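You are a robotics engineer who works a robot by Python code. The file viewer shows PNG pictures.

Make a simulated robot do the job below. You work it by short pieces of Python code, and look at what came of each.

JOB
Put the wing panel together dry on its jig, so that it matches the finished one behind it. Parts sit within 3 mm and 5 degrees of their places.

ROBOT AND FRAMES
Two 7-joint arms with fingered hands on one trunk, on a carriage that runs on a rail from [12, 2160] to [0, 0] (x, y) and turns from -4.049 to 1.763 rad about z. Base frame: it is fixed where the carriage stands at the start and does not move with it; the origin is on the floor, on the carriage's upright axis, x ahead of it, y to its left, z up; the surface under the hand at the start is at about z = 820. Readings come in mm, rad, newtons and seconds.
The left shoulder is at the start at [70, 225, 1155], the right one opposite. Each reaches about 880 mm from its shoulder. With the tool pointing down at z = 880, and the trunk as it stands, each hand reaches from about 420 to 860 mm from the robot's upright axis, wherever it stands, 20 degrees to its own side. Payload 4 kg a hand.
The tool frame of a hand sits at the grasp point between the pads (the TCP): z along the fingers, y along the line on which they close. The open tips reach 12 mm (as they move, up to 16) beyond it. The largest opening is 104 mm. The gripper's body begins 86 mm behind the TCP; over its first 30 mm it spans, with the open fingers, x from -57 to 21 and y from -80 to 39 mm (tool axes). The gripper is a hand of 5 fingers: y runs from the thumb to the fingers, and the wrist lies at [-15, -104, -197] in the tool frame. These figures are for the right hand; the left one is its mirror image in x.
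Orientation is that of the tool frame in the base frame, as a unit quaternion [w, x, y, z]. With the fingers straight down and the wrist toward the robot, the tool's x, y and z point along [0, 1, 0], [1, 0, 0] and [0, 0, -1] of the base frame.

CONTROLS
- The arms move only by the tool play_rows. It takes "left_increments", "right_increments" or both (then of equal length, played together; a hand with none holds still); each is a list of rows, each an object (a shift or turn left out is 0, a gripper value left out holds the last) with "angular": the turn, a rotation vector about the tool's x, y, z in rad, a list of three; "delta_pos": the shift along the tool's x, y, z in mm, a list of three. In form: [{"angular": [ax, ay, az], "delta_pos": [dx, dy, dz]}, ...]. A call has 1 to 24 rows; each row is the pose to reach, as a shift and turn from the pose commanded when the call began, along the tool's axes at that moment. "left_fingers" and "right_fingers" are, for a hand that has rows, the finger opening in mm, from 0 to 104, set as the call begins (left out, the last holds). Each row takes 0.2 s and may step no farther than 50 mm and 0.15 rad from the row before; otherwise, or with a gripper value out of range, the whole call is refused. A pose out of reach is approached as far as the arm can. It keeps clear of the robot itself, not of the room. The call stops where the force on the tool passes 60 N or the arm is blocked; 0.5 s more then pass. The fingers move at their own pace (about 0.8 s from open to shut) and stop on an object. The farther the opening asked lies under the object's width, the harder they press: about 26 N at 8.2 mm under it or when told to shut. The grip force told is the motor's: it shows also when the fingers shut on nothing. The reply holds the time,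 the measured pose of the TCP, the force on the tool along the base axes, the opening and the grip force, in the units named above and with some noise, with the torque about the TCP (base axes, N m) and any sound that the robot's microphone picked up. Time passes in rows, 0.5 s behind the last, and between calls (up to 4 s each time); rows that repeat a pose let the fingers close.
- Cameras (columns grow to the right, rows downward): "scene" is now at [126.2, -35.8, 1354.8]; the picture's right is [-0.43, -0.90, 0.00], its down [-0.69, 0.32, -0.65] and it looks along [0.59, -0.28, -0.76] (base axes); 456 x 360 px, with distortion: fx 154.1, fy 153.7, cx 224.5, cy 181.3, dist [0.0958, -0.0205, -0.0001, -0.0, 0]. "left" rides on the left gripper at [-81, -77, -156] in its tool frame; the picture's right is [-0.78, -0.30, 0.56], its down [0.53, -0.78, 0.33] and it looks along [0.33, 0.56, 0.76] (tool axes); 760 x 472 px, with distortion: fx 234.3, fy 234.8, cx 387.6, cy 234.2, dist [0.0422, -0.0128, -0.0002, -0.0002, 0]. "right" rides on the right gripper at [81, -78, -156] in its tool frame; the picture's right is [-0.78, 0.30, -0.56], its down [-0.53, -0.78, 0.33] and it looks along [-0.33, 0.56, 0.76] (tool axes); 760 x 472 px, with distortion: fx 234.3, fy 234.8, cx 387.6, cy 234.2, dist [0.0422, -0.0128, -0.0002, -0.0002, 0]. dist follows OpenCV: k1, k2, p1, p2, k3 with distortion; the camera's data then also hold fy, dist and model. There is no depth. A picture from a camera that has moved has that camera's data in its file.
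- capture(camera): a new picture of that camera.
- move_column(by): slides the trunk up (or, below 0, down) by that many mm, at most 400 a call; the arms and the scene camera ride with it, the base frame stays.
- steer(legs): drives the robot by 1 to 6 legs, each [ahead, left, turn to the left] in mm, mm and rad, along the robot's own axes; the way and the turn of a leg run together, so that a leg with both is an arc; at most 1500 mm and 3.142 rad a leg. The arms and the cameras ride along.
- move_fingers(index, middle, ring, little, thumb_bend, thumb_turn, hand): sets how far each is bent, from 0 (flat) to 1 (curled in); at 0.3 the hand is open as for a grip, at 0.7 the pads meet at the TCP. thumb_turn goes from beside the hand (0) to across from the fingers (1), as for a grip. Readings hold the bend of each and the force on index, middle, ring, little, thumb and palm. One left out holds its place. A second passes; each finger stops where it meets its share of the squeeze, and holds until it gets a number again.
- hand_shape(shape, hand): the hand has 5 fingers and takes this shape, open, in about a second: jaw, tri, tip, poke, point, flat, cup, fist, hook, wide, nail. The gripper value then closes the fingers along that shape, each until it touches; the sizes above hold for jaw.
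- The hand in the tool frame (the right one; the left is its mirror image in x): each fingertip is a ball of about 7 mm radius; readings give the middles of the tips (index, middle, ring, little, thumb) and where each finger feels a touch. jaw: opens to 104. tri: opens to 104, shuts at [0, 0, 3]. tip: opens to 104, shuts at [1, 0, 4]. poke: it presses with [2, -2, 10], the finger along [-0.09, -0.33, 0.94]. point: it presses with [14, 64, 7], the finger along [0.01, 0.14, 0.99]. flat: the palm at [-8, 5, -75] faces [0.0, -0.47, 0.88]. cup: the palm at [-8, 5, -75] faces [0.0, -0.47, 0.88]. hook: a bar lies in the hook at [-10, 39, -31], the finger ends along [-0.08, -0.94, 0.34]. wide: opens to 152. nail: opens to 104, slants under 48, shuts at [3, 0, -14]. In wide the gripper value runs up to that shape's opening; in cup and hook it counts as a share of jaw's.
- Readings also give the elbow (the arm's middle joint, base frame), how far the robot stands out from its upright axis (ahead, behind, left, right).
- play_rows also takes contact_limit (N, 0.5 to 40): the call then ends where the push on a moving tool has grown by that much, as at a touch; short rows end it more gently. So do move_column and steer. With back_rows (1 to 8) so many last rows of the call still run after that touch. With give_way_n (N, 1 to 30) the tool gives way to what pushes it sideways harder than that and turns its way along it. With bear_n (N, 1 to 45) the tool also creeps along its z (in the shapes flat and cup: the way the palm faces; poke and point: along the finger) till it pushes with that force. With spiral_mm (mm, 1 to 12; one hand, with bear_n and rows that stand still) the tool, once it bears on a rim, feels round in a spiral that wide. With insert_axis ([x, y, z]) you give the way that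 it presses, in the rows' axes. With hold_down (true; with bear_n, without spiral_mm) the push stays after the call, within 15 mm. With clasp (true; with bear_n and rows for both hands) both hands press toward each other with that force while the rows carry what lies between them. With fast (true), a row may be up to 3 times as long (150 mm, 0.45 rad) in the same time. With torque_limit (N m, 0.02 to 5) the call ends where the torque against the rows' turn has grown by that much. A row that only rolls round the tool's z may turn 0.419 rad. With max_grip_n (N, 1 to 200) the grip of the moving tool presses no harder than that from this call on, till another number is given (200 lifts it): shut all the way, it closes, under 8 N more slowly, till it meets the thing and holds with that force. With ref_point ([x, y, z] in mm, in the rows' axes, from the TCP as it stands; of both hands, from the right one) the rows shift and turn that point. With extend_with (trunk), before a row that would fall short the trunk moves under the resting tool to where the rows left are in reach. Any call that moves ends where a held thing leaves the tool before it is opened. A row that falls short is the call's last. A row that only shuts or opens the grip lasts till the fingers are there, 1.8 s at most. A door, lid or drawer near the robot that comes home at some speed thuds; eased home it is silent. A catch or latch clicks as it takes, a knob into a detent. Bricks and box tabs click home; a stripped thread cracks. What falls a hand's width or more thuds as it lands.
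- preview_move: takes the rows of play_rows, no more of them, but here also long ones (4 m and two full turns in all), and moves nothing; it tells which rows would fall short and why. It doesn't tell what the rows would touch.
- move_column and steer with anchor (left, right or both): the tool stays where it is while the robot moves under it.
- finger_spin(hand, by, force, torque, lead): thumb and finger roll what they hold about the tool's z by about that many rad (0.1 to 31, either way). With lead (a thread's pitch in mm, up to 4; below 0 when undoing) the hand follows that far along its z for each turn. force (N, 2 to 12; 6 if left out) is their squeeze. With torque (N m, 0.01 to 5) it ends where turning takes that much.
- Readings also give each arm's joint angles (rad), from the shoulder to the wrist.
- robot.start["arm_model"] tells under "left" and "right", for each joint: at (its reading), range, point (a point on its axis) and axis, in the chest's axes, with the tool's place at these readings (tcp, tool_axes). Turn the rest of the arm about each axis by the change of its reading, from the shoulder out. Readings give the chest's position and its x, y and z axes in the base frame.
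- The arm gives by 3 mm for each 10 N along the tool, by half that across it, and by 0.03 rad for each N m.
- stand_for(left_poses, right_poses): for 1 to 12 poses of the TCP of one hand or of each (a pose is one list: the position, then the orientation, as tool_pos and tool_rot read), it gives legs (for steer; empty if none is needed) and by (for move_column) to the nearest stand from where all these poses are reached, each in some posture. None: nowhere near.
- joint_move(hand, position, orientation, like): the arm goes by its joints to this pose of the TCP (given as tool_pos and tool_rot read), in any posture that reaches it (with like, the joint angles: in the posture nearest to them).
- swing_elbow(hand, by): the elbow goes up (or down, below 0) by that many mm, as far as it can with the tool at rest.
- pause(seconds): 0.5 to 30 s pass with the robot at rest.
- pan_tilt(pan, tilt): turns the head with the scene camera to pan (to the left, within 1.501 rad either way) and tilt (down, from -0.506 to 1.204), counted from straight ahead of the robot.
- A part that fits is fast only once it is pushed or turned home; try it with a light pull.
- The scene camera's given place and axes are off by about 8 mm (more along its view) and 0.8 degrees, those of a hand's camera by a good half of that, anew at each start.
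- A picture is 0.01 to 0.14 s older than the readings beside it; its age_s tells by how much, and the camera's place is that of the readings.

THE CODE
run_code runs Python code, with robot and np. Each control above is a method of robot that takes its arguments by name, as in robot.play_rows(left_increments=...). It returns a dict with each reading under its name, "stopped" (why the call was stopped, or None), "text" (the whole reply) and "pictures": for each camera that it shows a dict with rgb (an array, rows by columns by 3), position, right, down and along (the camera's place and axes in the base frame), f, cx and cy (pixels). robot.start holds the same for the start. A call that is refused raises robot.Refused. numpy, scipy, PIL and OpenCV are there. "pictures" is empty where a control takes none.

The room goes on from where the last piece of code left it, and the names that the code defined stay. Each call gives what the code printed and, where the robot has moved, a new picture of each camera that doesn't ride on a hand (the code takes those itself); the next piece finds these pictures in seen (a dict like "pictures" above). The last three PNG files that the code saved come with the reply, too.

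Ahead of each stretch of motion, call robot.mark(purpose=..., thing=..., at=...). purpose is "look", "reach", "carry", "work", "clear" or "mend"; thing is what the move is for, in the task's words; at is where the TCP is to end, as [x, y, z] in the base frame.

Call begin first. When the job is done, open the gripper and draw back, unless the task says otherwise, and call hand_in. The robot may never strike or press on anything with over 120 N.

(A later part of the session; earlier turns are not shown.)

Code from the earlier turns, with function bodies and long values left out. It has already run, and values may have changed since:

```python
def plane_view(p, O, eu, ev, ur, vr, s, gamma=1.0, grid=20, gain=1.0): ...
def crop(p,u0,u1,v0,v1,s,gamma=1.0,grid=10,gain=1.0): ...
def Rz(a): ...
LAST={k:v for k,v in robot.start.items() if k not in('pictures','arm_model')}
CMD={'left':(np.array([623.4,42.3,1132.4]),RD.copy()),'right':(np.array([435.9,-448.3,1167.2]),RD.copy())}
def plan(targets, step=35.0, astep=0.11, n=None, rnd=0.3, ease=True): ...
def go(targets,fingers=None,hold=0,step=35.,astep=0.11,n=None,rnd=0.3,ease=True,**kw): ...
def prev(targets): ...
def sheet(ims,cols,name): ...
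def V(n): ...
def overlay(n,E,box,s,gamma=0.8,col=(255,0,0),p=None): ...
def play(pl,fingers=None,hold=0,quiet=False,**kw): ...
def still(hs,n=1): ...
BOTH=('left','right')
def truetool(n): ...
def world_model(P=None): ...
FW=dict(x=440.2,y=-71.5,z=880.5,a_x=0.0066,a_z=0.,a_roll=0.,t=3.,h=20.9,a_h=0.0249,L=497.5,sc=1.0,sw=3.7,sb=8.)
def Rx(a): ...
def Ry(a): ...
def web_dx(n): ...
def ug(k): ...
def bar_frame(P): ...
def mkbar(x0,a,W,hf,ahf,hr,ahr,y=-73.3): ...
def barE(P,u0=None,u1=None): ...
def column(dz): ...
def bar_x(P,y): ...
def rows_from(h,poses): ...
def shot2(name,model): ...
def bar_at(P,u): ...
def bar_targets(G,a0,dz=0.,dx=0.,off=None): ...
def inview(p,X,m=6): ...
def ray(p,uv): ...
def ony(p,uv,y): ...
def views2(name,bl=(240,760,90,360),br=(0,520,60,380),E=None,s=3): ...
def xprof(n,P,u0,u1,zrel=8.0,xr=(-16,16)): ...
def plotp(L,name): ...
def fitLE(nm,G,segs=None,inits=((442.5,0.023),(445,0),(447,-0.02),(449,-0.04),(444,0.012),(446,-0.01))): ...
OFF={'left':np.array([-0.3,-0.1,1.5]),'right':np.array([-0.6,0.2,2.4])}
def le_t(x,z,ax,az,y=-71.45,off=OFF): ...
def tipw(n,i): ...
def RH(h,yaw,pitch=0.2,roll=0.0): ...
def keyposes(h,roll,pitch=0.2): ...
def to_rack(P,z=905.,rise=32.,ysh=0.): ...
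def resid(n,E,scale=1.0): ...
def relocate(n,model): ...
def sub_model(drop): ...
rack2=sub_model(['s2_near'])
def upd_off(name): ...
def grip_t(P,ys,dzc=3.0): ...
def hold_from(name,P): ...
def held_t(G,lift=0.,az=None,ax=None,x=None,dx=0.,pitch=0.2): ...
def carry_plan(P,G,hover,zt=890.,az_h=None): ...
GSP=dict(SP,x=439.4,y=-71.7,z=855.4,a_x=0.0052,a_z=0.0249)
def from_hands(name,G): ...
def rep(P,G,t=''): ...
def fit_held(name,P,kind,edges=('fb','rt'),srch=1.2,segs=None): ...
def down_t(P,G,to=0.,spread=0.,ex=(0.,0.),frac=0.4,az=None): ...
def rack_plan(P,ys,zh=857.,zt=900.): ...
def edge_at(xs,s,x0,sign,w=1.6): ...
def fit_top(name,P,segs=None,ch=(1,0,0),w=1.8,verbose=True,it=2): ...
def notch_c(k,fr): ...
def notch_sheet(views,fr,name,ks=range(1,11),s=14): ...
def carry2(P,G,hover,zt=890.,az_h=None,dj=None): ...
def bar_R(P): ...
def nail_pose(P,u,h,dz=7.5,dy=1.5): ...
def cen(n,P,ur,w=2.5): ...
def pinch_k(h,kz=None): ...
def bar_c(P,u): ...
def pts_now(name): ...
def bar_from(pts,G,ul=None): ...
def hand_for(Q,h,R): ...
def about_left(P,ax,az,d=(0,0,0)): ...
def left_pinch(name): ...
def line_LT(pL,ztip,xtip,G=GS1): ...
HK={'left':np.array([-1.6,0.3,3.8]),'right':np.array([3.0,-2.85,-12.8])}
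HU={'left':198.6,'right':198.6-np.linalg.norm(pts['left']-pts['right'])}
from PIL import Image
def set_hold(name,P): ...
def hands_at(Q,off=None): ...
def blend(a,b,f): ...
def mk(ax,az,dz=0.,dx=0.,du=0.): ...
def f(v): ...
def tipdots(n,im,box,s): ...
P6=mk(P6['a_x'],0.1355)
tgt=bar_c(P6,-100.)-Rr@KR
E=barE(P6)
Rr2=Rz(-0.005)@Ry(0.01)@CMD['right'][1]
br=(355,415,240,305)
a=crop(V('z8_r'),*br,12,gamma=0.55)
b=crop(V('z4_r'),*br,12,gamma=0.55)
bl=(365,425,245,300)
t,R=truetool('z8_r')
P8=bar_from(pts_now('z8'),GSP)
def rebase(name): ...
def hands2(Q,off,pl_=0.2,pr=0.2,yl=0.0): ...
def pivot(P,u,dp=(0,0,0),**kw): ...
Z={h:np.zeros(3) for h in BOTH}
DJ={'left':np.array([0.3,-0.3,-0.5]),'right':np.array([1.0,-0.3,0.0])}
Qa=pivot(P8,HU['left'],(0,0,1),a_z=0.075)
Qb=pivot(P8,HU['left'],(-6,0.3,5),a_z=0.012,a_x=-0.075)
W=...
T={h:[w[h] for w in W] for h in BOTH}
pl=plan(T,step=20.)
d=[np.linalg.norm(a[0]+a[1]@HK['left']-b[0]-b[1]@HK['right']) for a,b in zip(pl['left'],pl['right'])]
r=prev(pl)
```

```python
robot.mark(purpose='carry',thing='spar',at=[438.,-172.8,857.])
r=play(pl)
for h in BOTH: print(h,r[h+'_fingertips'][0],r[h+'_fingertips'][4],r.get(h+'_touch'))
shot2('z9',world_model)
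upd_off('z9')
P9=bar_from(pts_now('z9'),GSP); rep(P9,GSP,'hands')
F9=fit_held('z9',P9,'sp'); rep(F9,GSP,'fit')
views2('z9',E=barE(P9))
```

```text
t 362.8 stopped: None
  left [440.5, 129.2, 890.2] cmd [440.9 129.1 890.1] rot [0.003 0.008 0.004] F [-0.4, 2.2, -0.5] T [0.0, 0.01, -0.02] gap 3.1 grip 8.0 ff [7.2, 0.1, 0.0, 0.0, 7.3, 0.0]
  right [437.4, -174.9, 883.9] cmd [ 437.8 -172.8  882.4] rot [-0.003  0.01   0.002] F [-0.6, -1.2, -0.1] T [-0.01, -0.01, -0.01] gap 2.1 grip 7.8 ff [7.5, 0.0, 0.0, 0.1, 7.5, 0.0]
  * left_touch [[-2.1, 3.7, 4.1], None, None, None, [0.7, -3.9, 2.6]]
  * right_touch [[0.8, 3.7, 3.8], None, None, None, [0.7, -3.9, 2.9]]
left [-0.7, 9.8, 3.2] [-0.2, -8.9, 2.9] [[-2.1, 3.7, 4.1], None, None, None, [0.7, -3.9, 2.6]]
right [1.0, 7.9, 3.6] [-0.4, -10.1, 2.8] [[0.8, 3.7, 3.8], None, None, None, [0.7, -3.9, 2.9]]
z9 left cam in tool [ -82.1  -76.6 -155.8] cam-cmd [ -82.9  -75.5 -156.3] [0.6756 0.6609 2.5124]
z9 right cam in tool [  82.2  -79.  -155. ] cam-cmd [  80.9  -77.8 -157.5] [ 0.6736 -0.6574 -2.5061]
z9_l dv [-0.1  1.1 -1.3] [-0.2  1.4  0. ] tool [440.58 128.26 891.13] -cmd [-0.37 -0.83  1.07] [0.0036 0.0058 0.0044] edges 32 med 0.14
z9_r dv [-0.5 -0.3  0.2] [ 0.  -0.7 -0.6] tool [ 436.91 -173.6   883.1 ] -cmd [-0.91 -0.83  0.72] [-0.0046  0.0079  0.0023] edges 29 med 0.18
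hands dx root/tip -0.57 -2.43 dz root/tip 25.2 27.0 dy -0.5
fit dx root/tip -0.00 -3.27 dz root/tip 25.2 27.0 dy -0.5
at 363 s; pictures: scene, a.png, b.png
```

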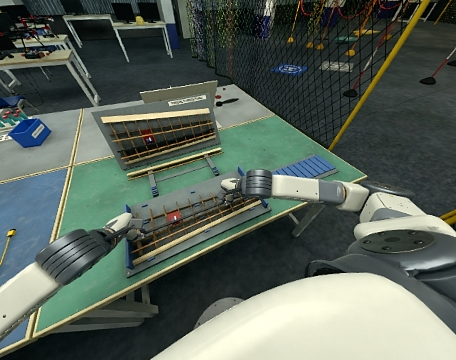

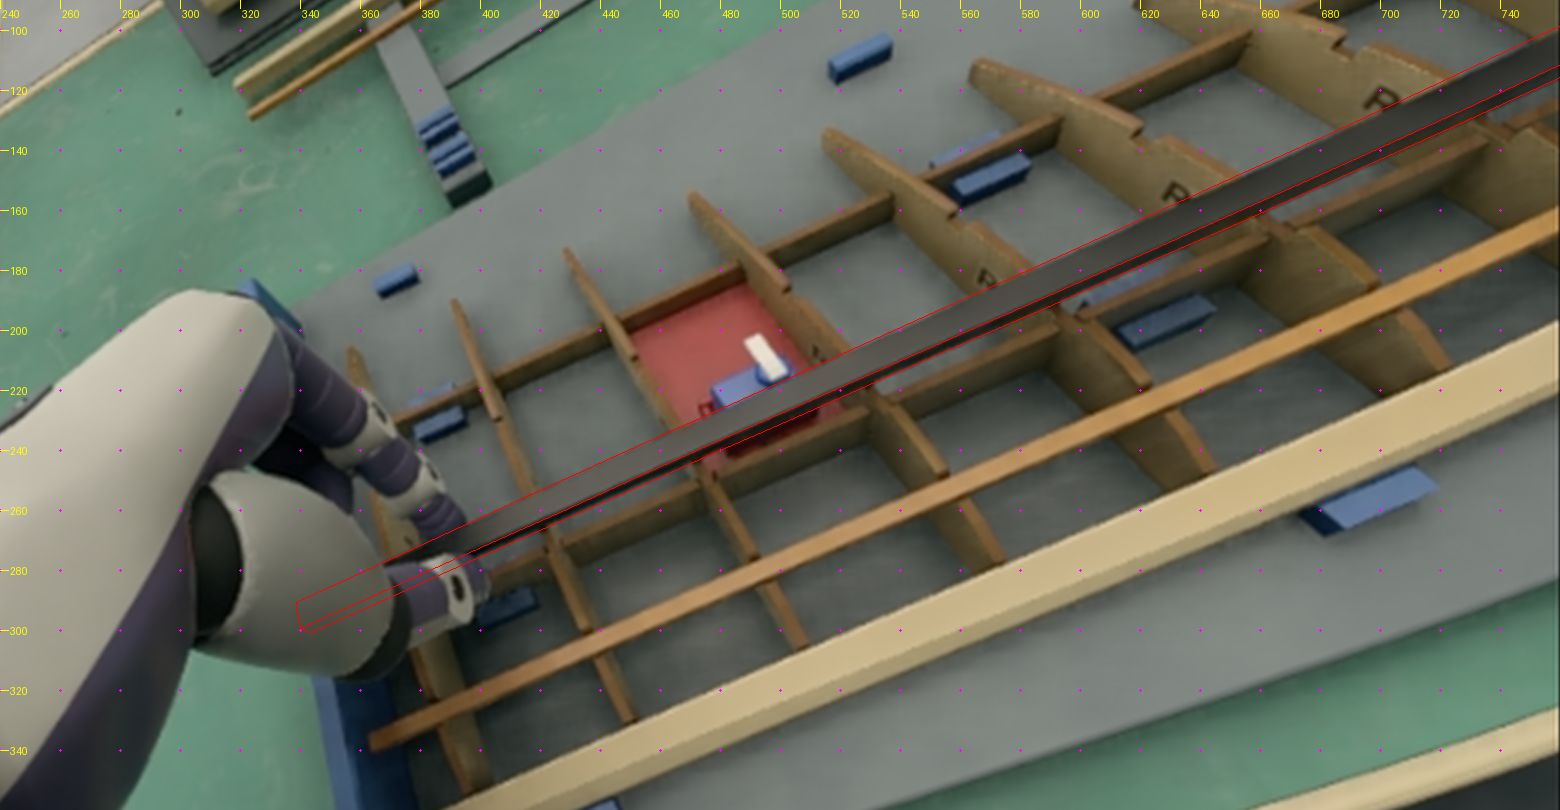

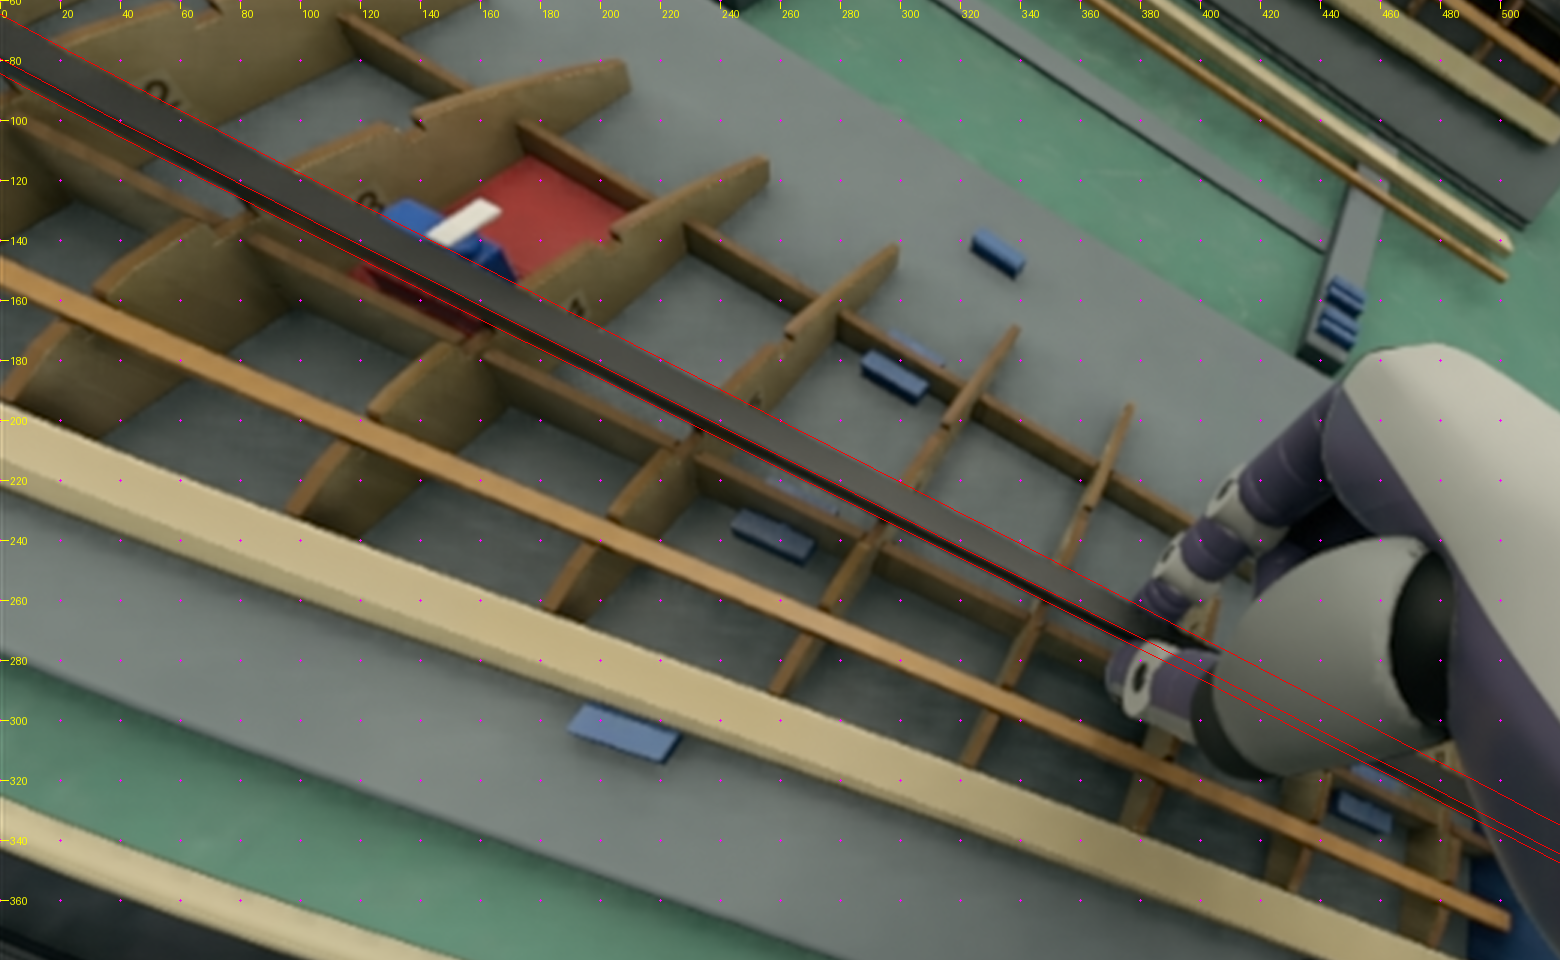

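```python
def to_pose(P,G,to=0.,ex=(0,0),ez=(0,0),spread=0.,frac=0.35,dy=None):
    T={}; Gq=dict(G,z=G['z']+to)
    for i,h in enumerate(BOTH):
        d=bar_c(Gq,HU[h])-bar_c(P,HU[h]); d[0]+=ex[i]; d[2]+=ez[i]; d[1]+=spread*(1 if h=='left' else -1)
        R=Rz(-(G['a_x']-P['a_x']))@Rx(G['a_z']-P['a_z'])@CMD[h][1]; p=CMD[h][0]
        T[h]=[(p+d*[1,1,frac],R),(p+d,R)]
    return T
Pe=dict(P9,x=GSP['x']+(0.1-3.0)/2+0.0,a_x=GSP['a_x']+(0.1+3.0)/450)
rep(Pe,GSP)
T=to_pose(Pe,GSP,to=8.5,spread=0.25)
for h in BOTH: print(CMD[h][0].round(1),[t[0].round(1) for t in T[h]])
r=go(T,n=6,contact_limit=3.0)
for h in BOTH: print(h,r[h+'_fingertips'][0],r[h+'_fingertips'][4],r.get(h+'_touch'))
shot2('za',world_model)
upd_off('za')
HK['left'][1]=0.0
Pa=bar_from(pts_now('za'),GSP); rep(Pa,GSP,'hands')
Fa=fit_held('za',Pa,'sp'); rep(Fa,GSP,'fit')
views2('za',E=barE(Fa))
br=(355,415,240,305)
sheet([crop(V(n+'_r'),*br,10,gamma=0.55) for n in ('z8','z9','za')],3,'c.png')
```

```text
dx root/tip 0.10 -3.00 dz root/tip 25.2 27.0 dy -0.5
[440.9 129.1 890.1] [array([441. , 129.8, 884.2]), array([441. , 129.8, 873.3])]
[ 437.8 -172.8  882.4] [array([ 440. , -172.5,  876.1]), array([ 440. , -172.5,  864.4])]
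t 364.3 stopped: None
  left [440.6, 128.7, 873.9] cmd [441.  129.8 873.3] rot [-0.002  0.007  0.006] F [0.0, 1.2, -0.3] T [-0.02, 0.0, 0.02] gap 3.1 grip 7.9 ff [7.1, 0.0, 0.1, 0.0, 7.4, 0.0]
  right [439.7, -173.7, 868.2] cmd [ 440.  -172.5  864.4] rot [-0.007  0.01  -0.003] F [0.5, -1.4, -0.4] T [0.03, -0.01, -0.08] gap 2.1 grip 7.7 ff [7.4, 0.0, 0.0, 0.1, 7.5, 0.0]
  * left_touch [[-0.5, 4.5, 3.2], None, None, None, [-0.1, -3.3, 3.3]]
  * right_touch [[0.8, 4.3, 3.2], None, None, None, [0.6, -3.7, 3.0]]
left [-0.7, 9.8, 3.2] [-0.2, -8.9, 2.9] [[-0.5, 4.5, 3.2], None, None, None, [-0.1, -3.3, 3.3]]
right [1.0, 7.9, 3.6] [-0.4, -10.1, 2.8] [[0.8, 4.3, 3.2], None, None, None, [0.6, -3.7, 3.0]]
za left cam in tool [ -80.7  -77.2 -155.8] cam-cmd [ -82.2  -76.1 -156.8] [0.6722 0.66   2.5175]
za right cam in tool [  80.8  -78.3 -155.4] cam-cmd [  82.   -76.7 -159.5] [ 0.6804 -0.6569 -2.5091]
za_l dv [ 0.4  0.2 -1. ] [-1.7  1.5 -0.5] tool [440.47 128.56 874.44] -cmd [-0.55 -1.27  1.17] [-0.0004  0.0063  0.0064] edges 27 med 0.15
za_r dv [-0.9 -0.4  0.1] [ 0.7 -1.4 -0.8] tool [ 439.78 -173.33  867.49] -cmd [-0.18 -0.82  3.14] [-0.0084  0.008  -0.0038] edges 24 med 0.2
hands dx root/tip -0.03 1.33 dz root/tip 8.4 11.9 dy -0.2
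fit dx root/tip -0.68 1.26 dz root/tip 8.4 11.9 dy -0.2
at 364 s; pictures: scene, a.png, b.png, c.png
```

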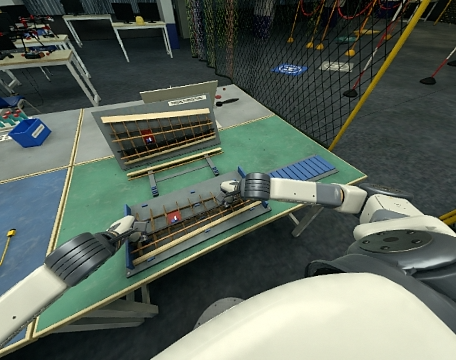

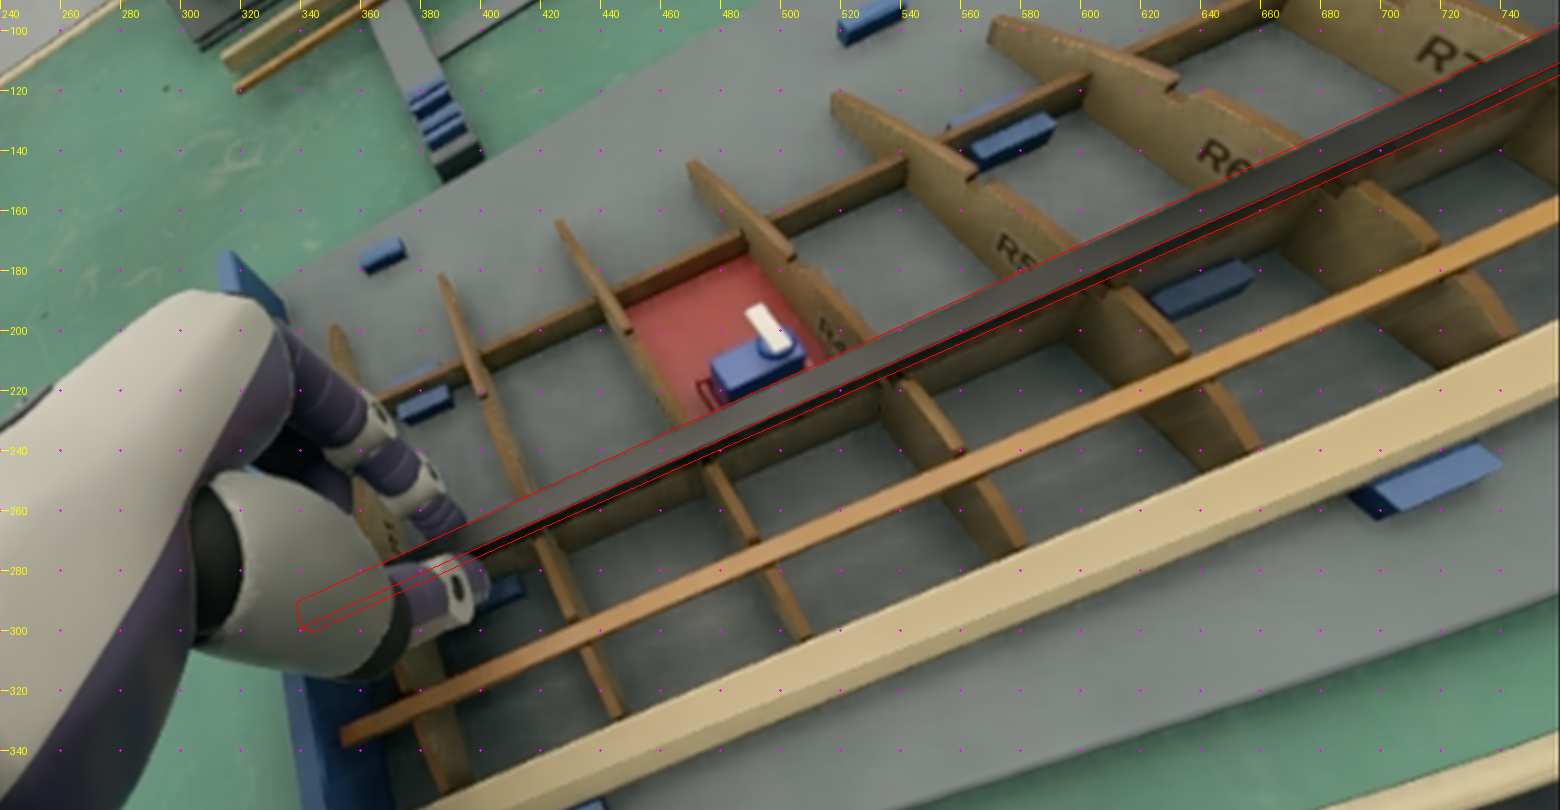

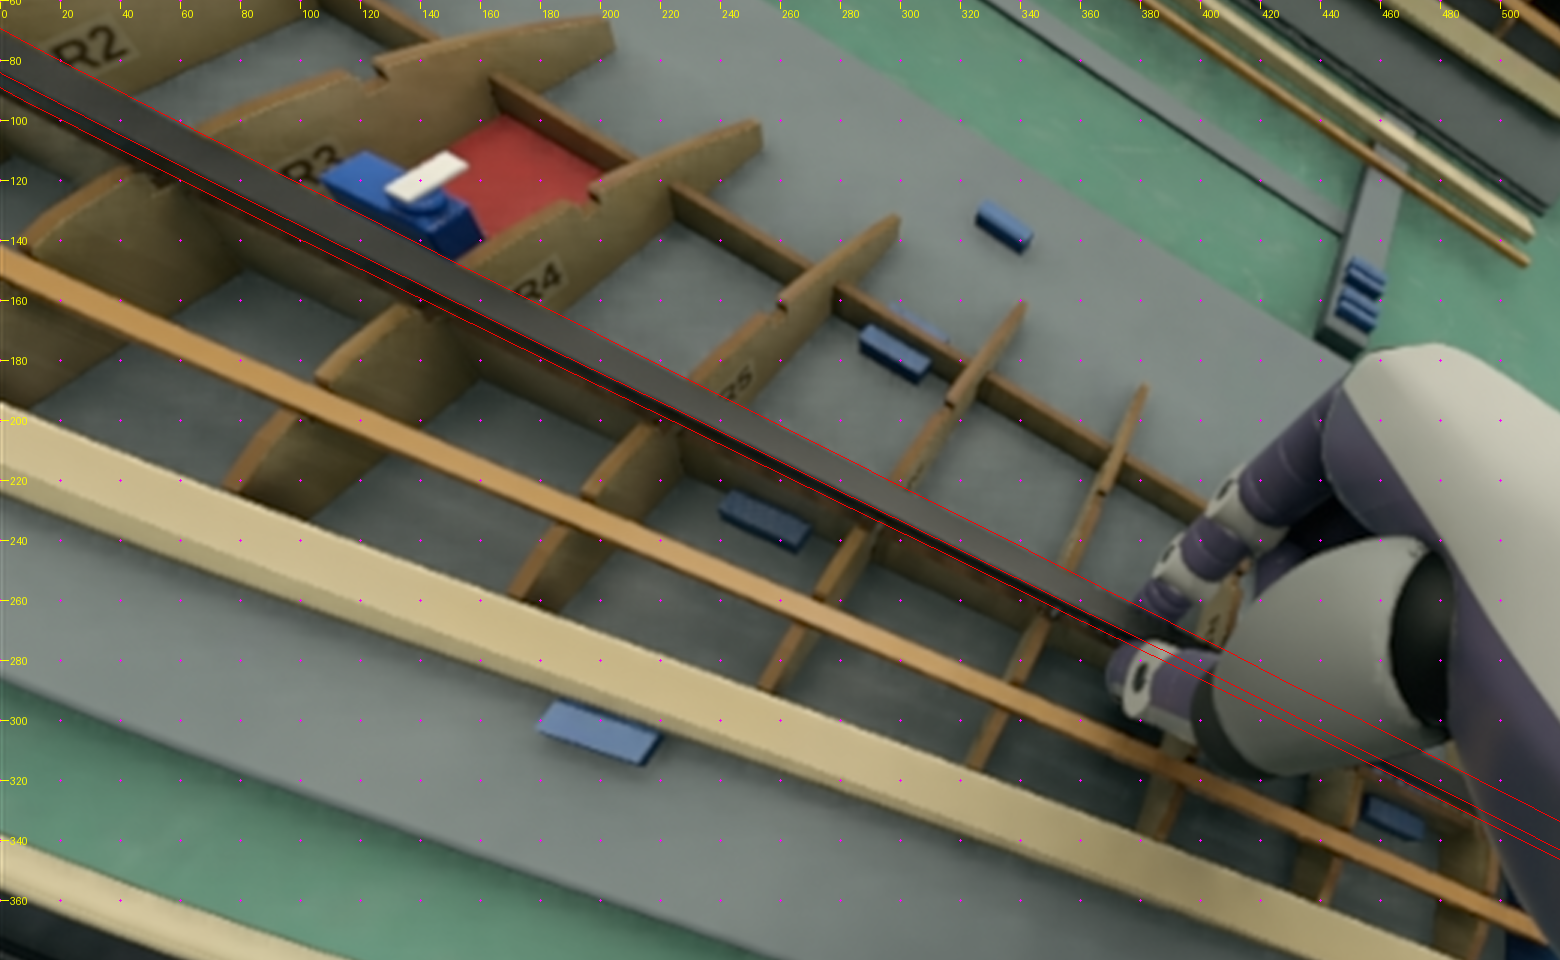

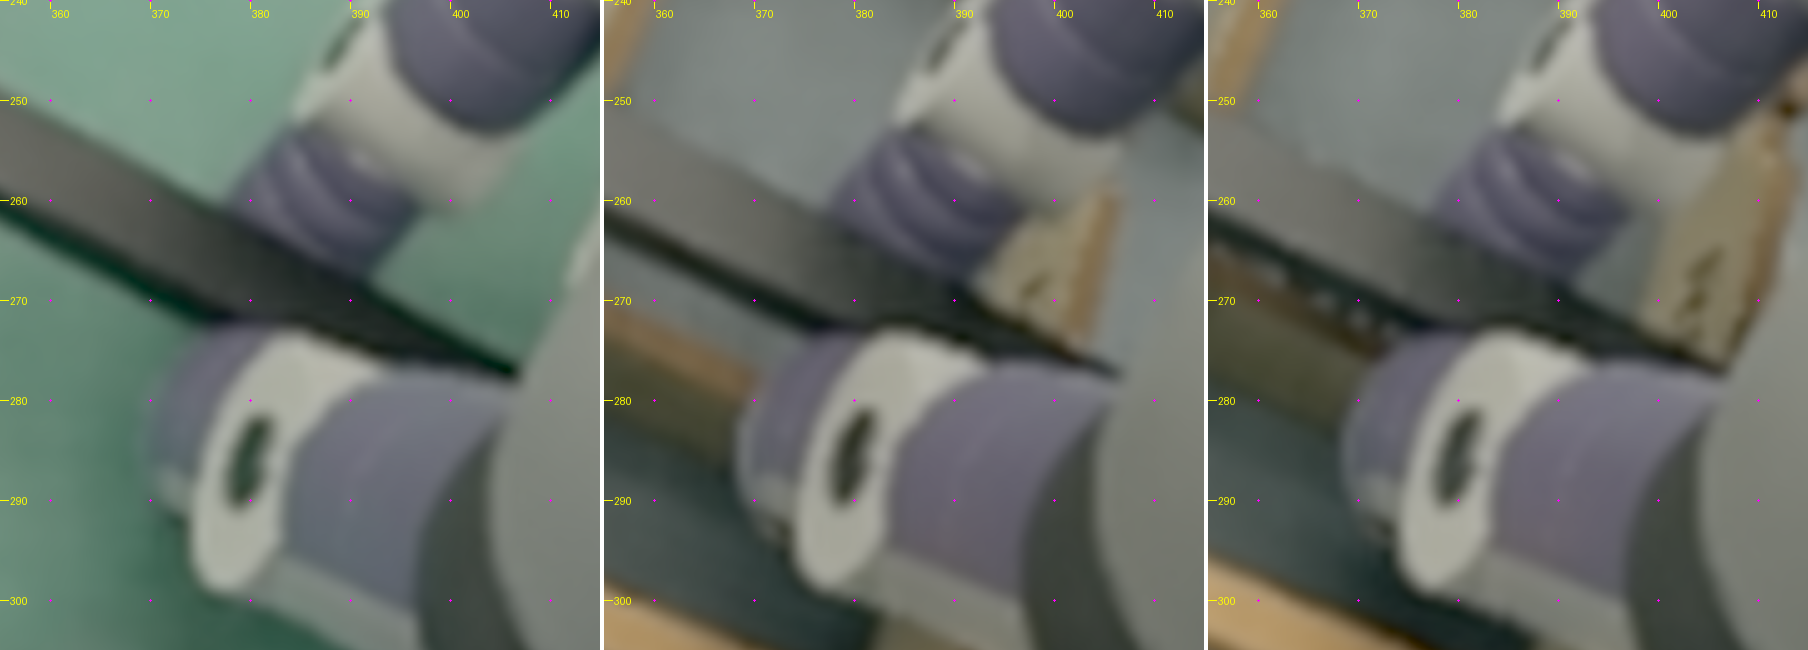

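```python
print(LAST['right_joint angles'],LAST['left_joint angles'],LAST['chest position'])
for n in ('z9_l','z9_r','za_l','za_r'):
    try: print(n,web_dx(n))
    except Exception as e: print(n,e)
Pe=dict(Pa,x=GSP['x']+(-0.35+1.3)/2,a_x=GSP['a_x']+(-0.35-1.3)/450); rep(Pe,GSP)
T=to_pose(Pe,GSP,to=-0.5,spread=0.2,frac=0.15)
for h in BOTH: print(CMD[h][0].round(1),[t[0].round(1) for t in T[h]])
r=prev(T)
print([ (k,v['range']) for k,v in (robot.start['arm_model']['right'].items() if isinstance(robot.start['arm_model']['right'],dict) else []) if isinstance(v,dict) and 'range' in v] or robot.start['arm_model']['right'])
```

```text
[0.475, 0.988, -0.857, 2.325, -2.639, 1.271, -1.946] [0.628, 0.862, -1.023, 2.32, 0.445, -1.395, 1.307] [-0.6, -0.1, 1195.6]
web dx -0.65 0.46
z9_l (np.float64(-0.6531204159732056), np.float64(0.46434352338695817))
web dx -0.66 0.14
z9_r (np.float64(-0.6644456040330624), np.float64(0.14193093459755346))
web dx -0.94 0.45
za_l (np.float64(-0.9386826915917936), np.float64(0.44960201555318235))
web dx -0.78 0.18
za_r (np.float64(-0.7756314767138974), np.float64(0.18484467069799848))
 dx root/tip -0.35 1.30 dz root/tip 8.4 11.9 dy -0.2
[441.  129.8 873.3] [array([441.3, 130.2, 871.9]), array([441.3, 130.2, 864.2])]
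[ 440.  -172.5  864.4] [array([ 439.1, -172.5,  862.6]), array([ 439.1, -172.5,  852.9])]
every row is in reach
left fingertips at the last pose, as now bent (base frame): [[451.0, 127.0, 861.0], [440.0, 149.0, 920.0], [437.0, 166.0, 924.0], [436.0, 179.0, 927.0], [433.0, 128.0, 862.0]]
right fingertips at the last pose, as now bent (base frame): [[446.0, -172.0, 852.0], [436.0, -193.0, 912.0], [435.0, -212.0, 916.0], [434.0, -224.0, 917.0], [428.0, -173.0, 853.0]]
{'at': [0.23056, 1.64916, 0.392, 1.92423, 1.62961, -1.52315, 0.38275], 'range': [[-1.15192, 2.96706], [-0.40143, 2.56563], [-2.56563, 2.56563], [0.03491, 2.51327], [-2.86234, 2.86234], [-2.00713, 2.00713], [-3.00197, 3.00197]], 'point': [[70.0, -155.0, 0.0], [70.0, -225.0, 0.0], [68.1, -326.7, 7.8], [80.1, -563.4, 37.5], [164.1, -543.7, 96.2], [331.4, -462.5, 209.3], [364.5, -462.5, 165.4]], 'axis': [[0.0, -1.0, 0.0], [-0.9735, 0.0, -0.2286], [-0.0179, -0.9969, 0.0762], [-0.5825, 0.0723, 0.8096], [0.7686, 0.3731, 0.5197], [0.2983, -0.9276, 0.2248], [0.6018, 0.0, -0.7986]], 'slides': [False, False, False, False, False, False, False], 'tcp': [435.8, -447.5, 12.0], 'tool_axes': [[0.0, 1.0, -0.0001], [1.0, 0.0, 0.0], [0.0, -0.0001, -1.0]]}
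at 364 s; pictures: scene
```

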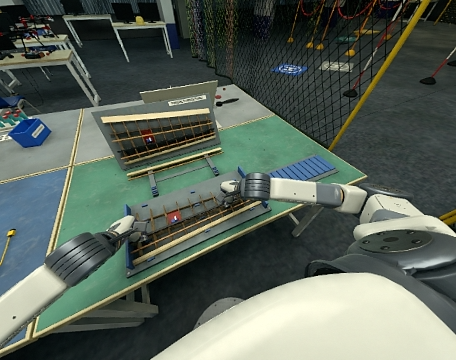

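```python
for n in ('z0_l','z0_r','z1_l','z1_r'): print(n,np.round(web_dx(n),2))
print(FW)
E={}
for k in range(1,11):
    y=153.7-50*(k-1); u=y-GSP['y']
    for sgn in (-1,1):
        b=bar_at(GSP,u)+[sgn*4.4,0,0]
        E[f'n{k}{sgn}']=(b+[0,-1.5,6],b+[0,1.5,6])
        E[f'v{k}{sgn}']=(b+[0,-1.5,6],b+[0,-1.5,0])
overlay('z1_l',E,(400,620,150,270),7).save('a.png')
for k in range(1,11):
    y=153.7-50*(k-1); u=y-GSP['y']
    for sgn in (-1,1):
        b=bar_at(GSP,u)+[sgn*4.4,0,0]
        E[f'v{k}{sgn}']=(b+[0,1.5,6],b+[0,1.5,0])
overlay('z1_r',E,(150,410,95,270),6).save('b.png')
```

```text
web dx 0.0 0.58
z0_l [0.   0.58]
web dx 1.97 0.04
z0_r [1.97 0.04]
web dx -0.34 0.58
z1_l [-0.34  0.58]
web dx -0.47 0.2
z1_r [-0.47  0.2 ]
{'x': np.float64(439.37118731745755), 'y': np.float64(-71.58091086195257), 'z': np.float64(834.6885197638771), 'a_x': np.float64(0.0051770366419173), 'a_z': 0, 'a_roll': 0, 't': 3.0, 'h': 20.9, 'a_h': 0.0249, 'L': 497.5, 'sc': 1.0, 'sw': np.float64(3.78335715802535), 'sb': 8.0}
at 364 s; pictures: a.png, b.png
```

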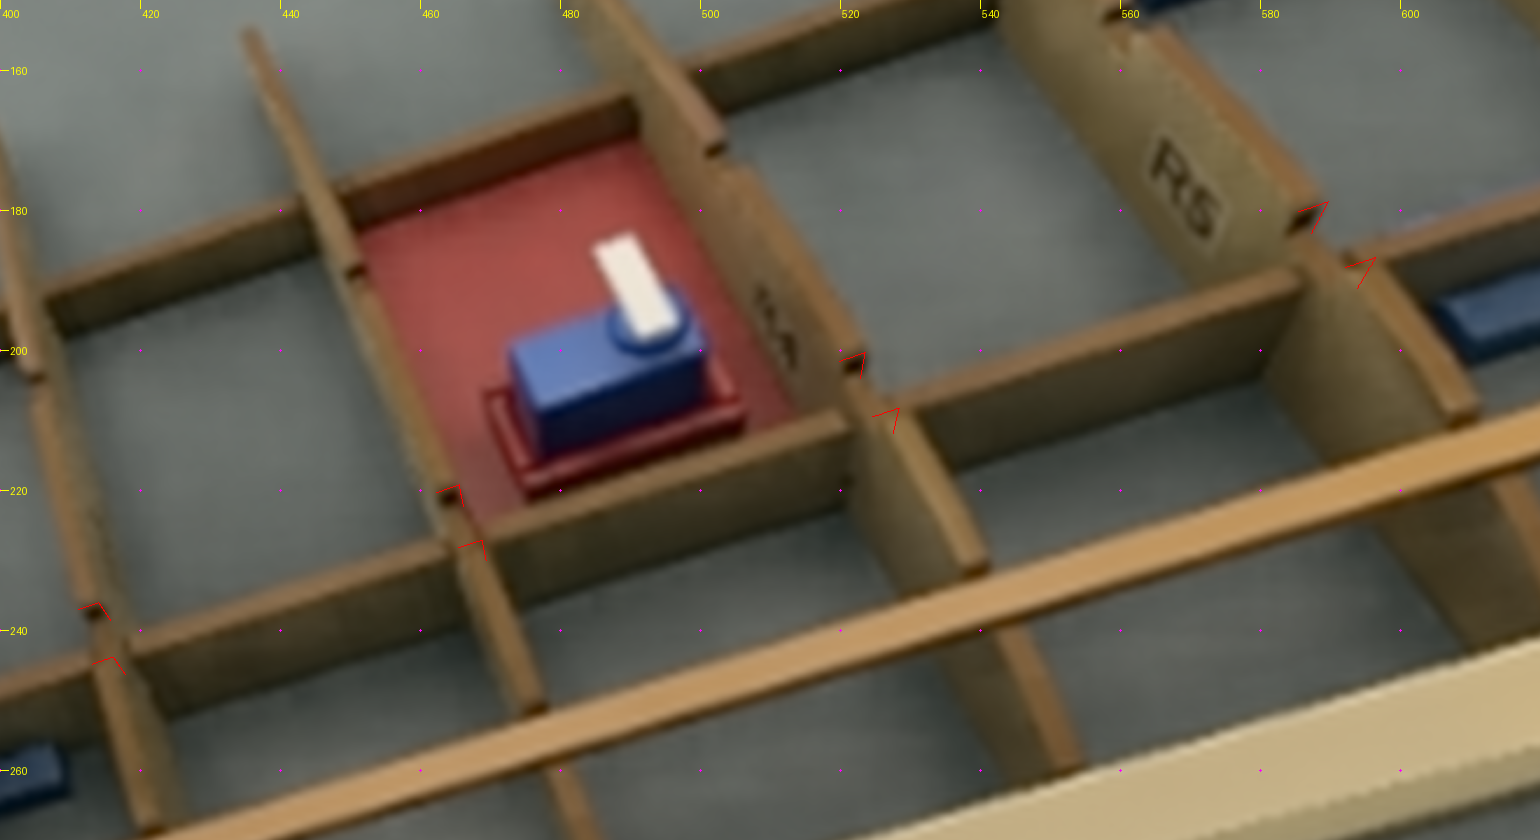

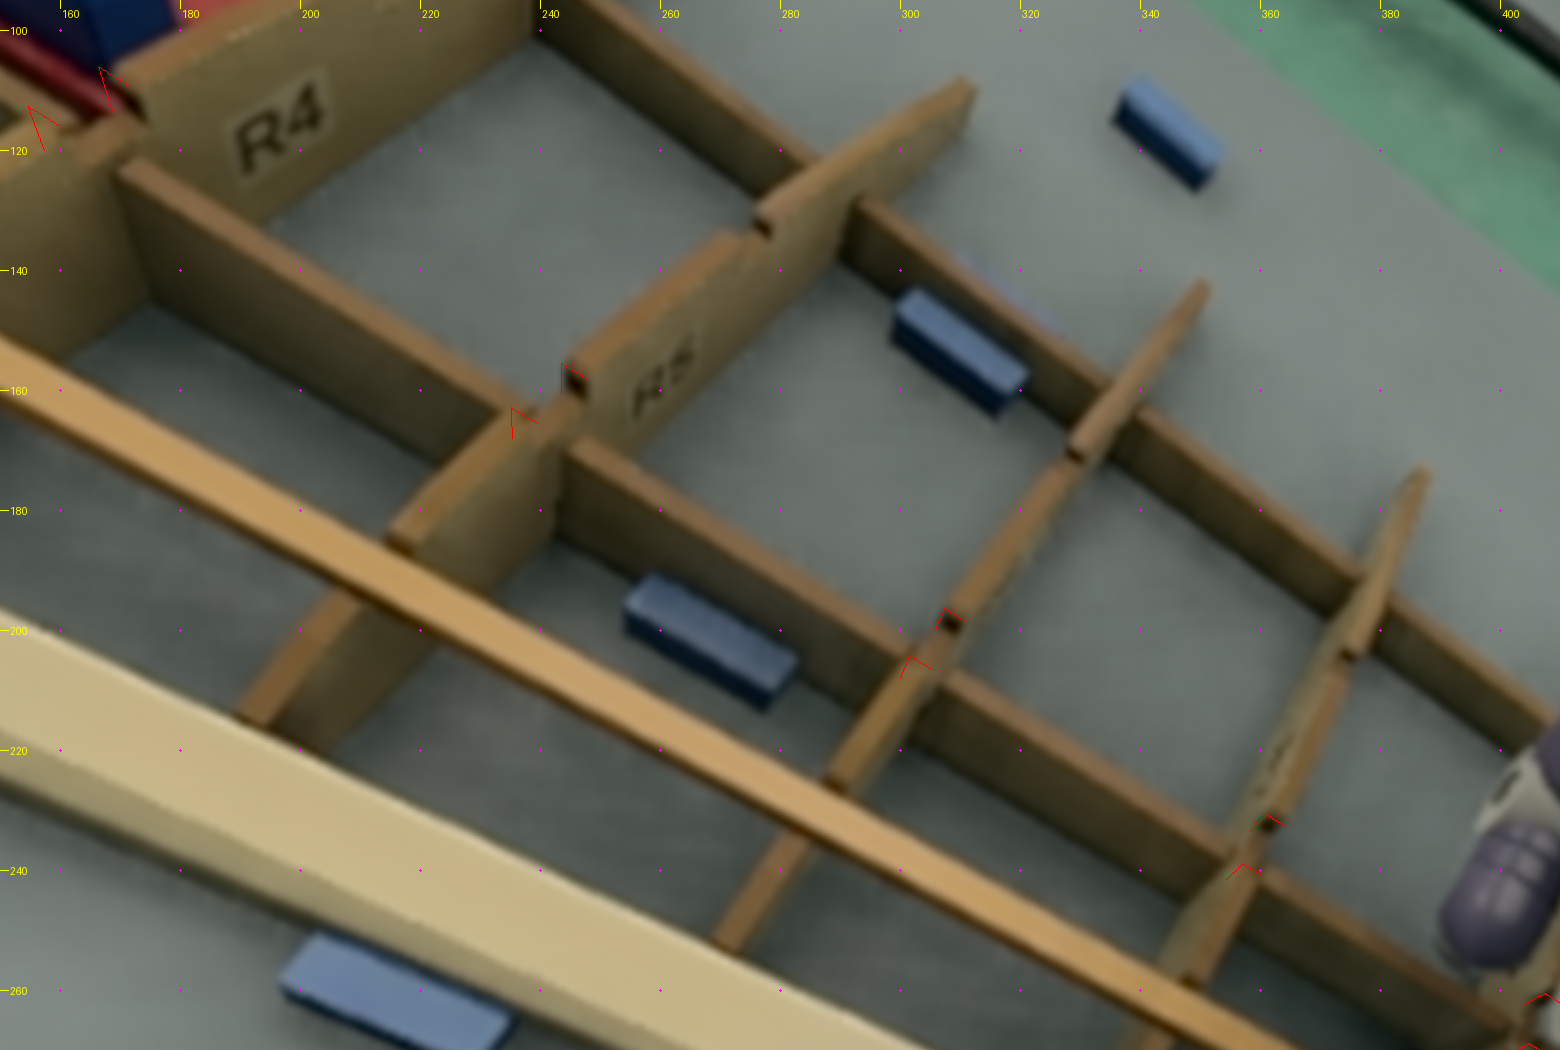

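```python
Gq=dict(GSP,x=GSP['x']-0.15)
T=to_pose(Pe,Gq,to=-0.6,spread=0.2,frac=0.12)
robot.mark(purpose='carry',thing='spar',at=[439.,-172.5,856.])
r=go(T,n=8,contact_limit=3.0)
for h in BOTH: print(h,r[h+'_fingertips'][0],r[h+'_fingertips'][4],r.get(h+'_touch'))
shot2('zb',world_model)
upd_off('zb')
Pb=bar_from(pts_now('zb'),GSP); rep(Pb,GSP,'hands')
Fb=fit_held('zb',Pb,'sp'); rep(Fb,GSP,'fit')
views2('zb',E=barE(GSP))
```

```text
t 366.4 stopped: stopped in row 8 (right hand): the force on the tool changed by as much as was asked; the commanded pose now lies on the row's line, as far along as the tool got
  left [443.1, 129.4, 867.4] cmd [441.1 130.2 867.4] rot [-0.002  0.007  0.008] F [-0.5, -0.3, 0.0] T [0.0, 0.01, -0.05] gap 3.2 grip 7.4 ff [7.0, 0.0, 0.0, 0.1, 7.4, 0.0]
  right [437.8, -173.4, 860.2] cmd [ 439.  -172.5  860.2] rot [-0.004  0.004  0.001] F [-0.3, -1.2, 2.4] T [-0.01, -0.01, -0.01] gap 1.7 grip 7.6 ff [7.9, 0.1, 0.1, 0.1, 7.7, 0.1]
  * left_touch [[-0.6, 4.4, 3.8], None, None, None, [-0.1, -3.1, 2.7]]
  * right_touch [[1.0, 4.0, 4.4], None, None, None, [0.4, -4.3, 2.3]]
left [-0.7, 8.7, 3.5] [0.6, -10.2, 2.4] [[-0.6, 4.4, 3.8], None, None, None, [-0.1, -3.1, 2.7]]
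right [1.0, 7.9, 3.6] [0.5, -9.1, 2.6] [[1.0, 4.0, 4.4], None, None, None, [0.4, -4.3, 2.3]]
zb left cam in tool [ -81.3  -79.3 -156.1] cam-cmd [ -82.7  -75.6 -156.5] [0.6781 0.6691 2.5174]
zb right cam in tool [  81.4  -76.7 -156. ] cam-cmd [  81.1  -77.2 -156.2] [ 0.6808 -0.6636 -2.5043]
zb_l dv [ 0.5  0.6 -0.3] [ 1.2 -0.4 -0.4] tool [441.57 129.11 867.87] -cmd [ 0.44 -1.11  0.47] [0.0007 0.0024 0.0106] edges 26 med 0.13
zb_r dv [-1.6  0.2 -0.1] [ 1.3 -0.2 -0.6] tool [ 438.37 -172.85  859.86] -cmd [-0.6  -0.37 -0.34] [-0.0084  0.0036 -0.0003] edges 24 med 0.2
hands dx root/tip 1.29 -1.12 dz root/tip 1.9 3.8 dy 0.3
fit dx root/tip 0.95 -1.01 dz root/tip 1.9 3.8 dy 0.3
at 366 s; pictures: scene, a.png, b.png
```

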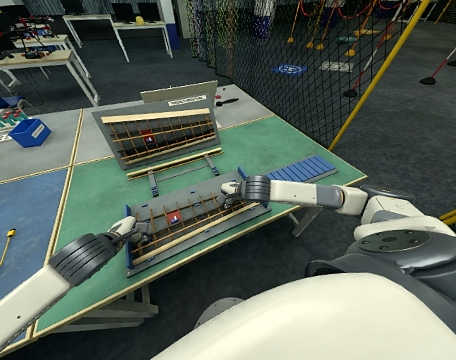

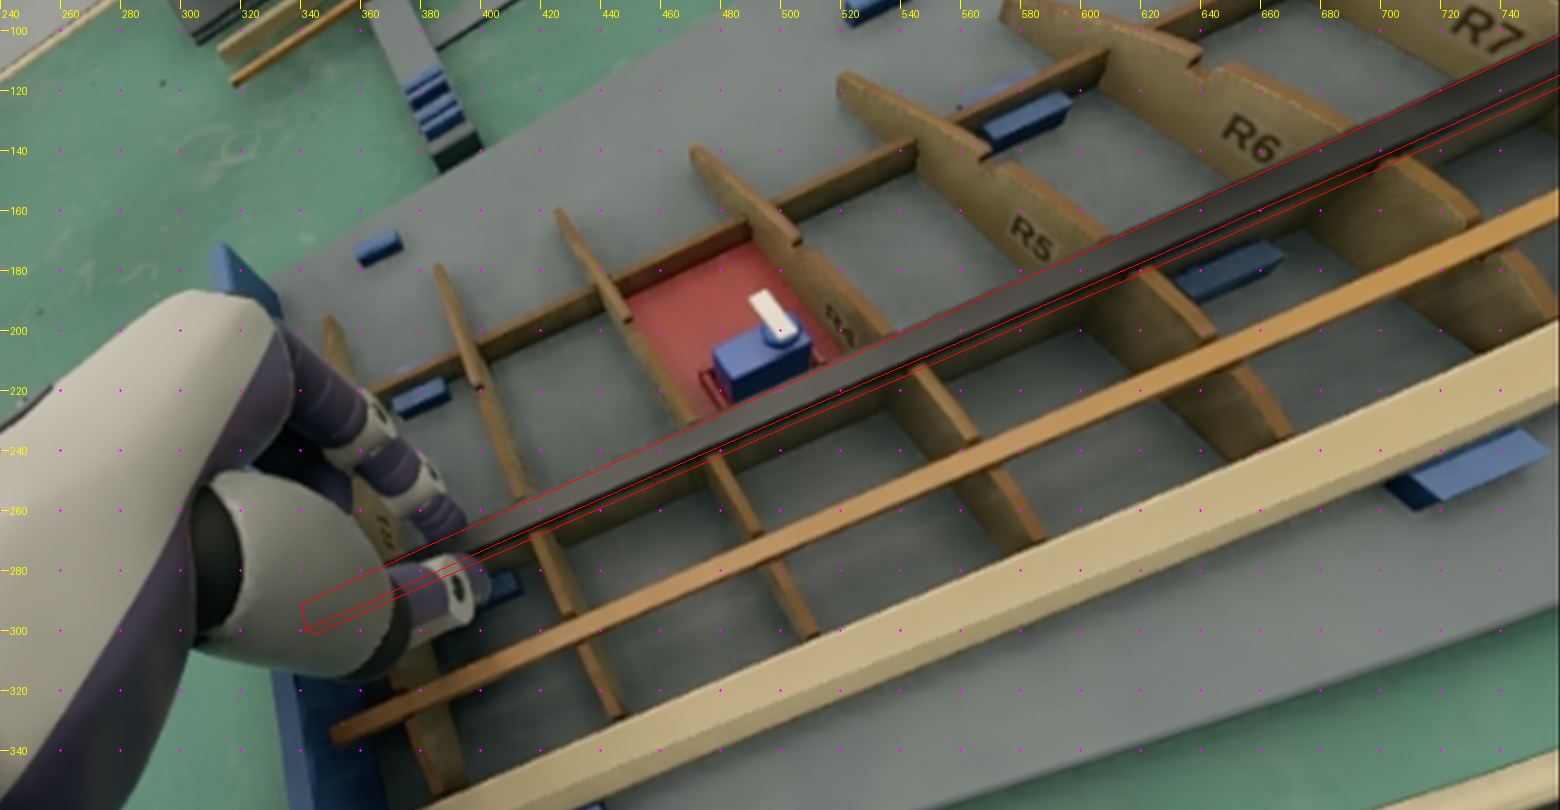

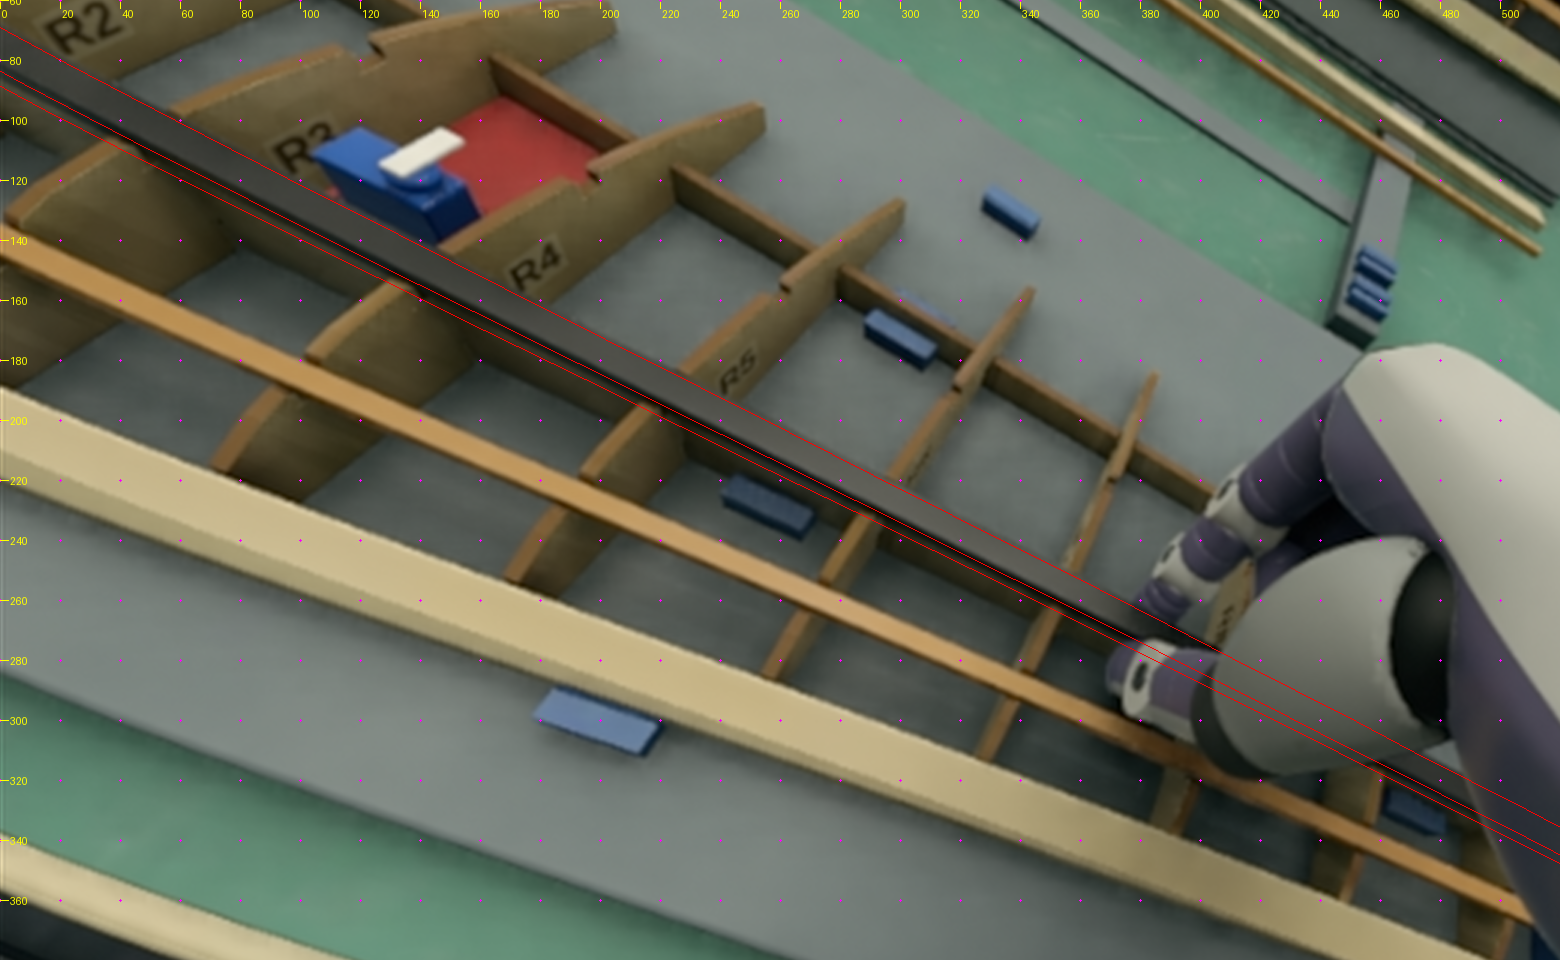

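```python
ims=[]
for n,k,side in (('z1_r',4,-1),('z1_r',3,-1),('z1_l',6,1),('z1_l',7,1),('zb_r',4,-1),('zb_r',3,-1),('zb_l',6,1),('zb_l',7,1)):
    y=153.7-50*(k-1); u=y-GSP['y']; b=bar_at(GSP,u)
    im=plane_view(V(n),b+[0,side*1.5,0],[1,0,0],[0,0,1],(-16,16),(14,-10),14,gamma=0.6,grid=2)
    ims.append(im)
sheet(ims,4,'a.png')
overlay('zb_r',barE(GSP),(420,520,290,380),12,gamma=0.55).save('b.png')
```

```text
at 366 s; pictures: a.png, b.png
```

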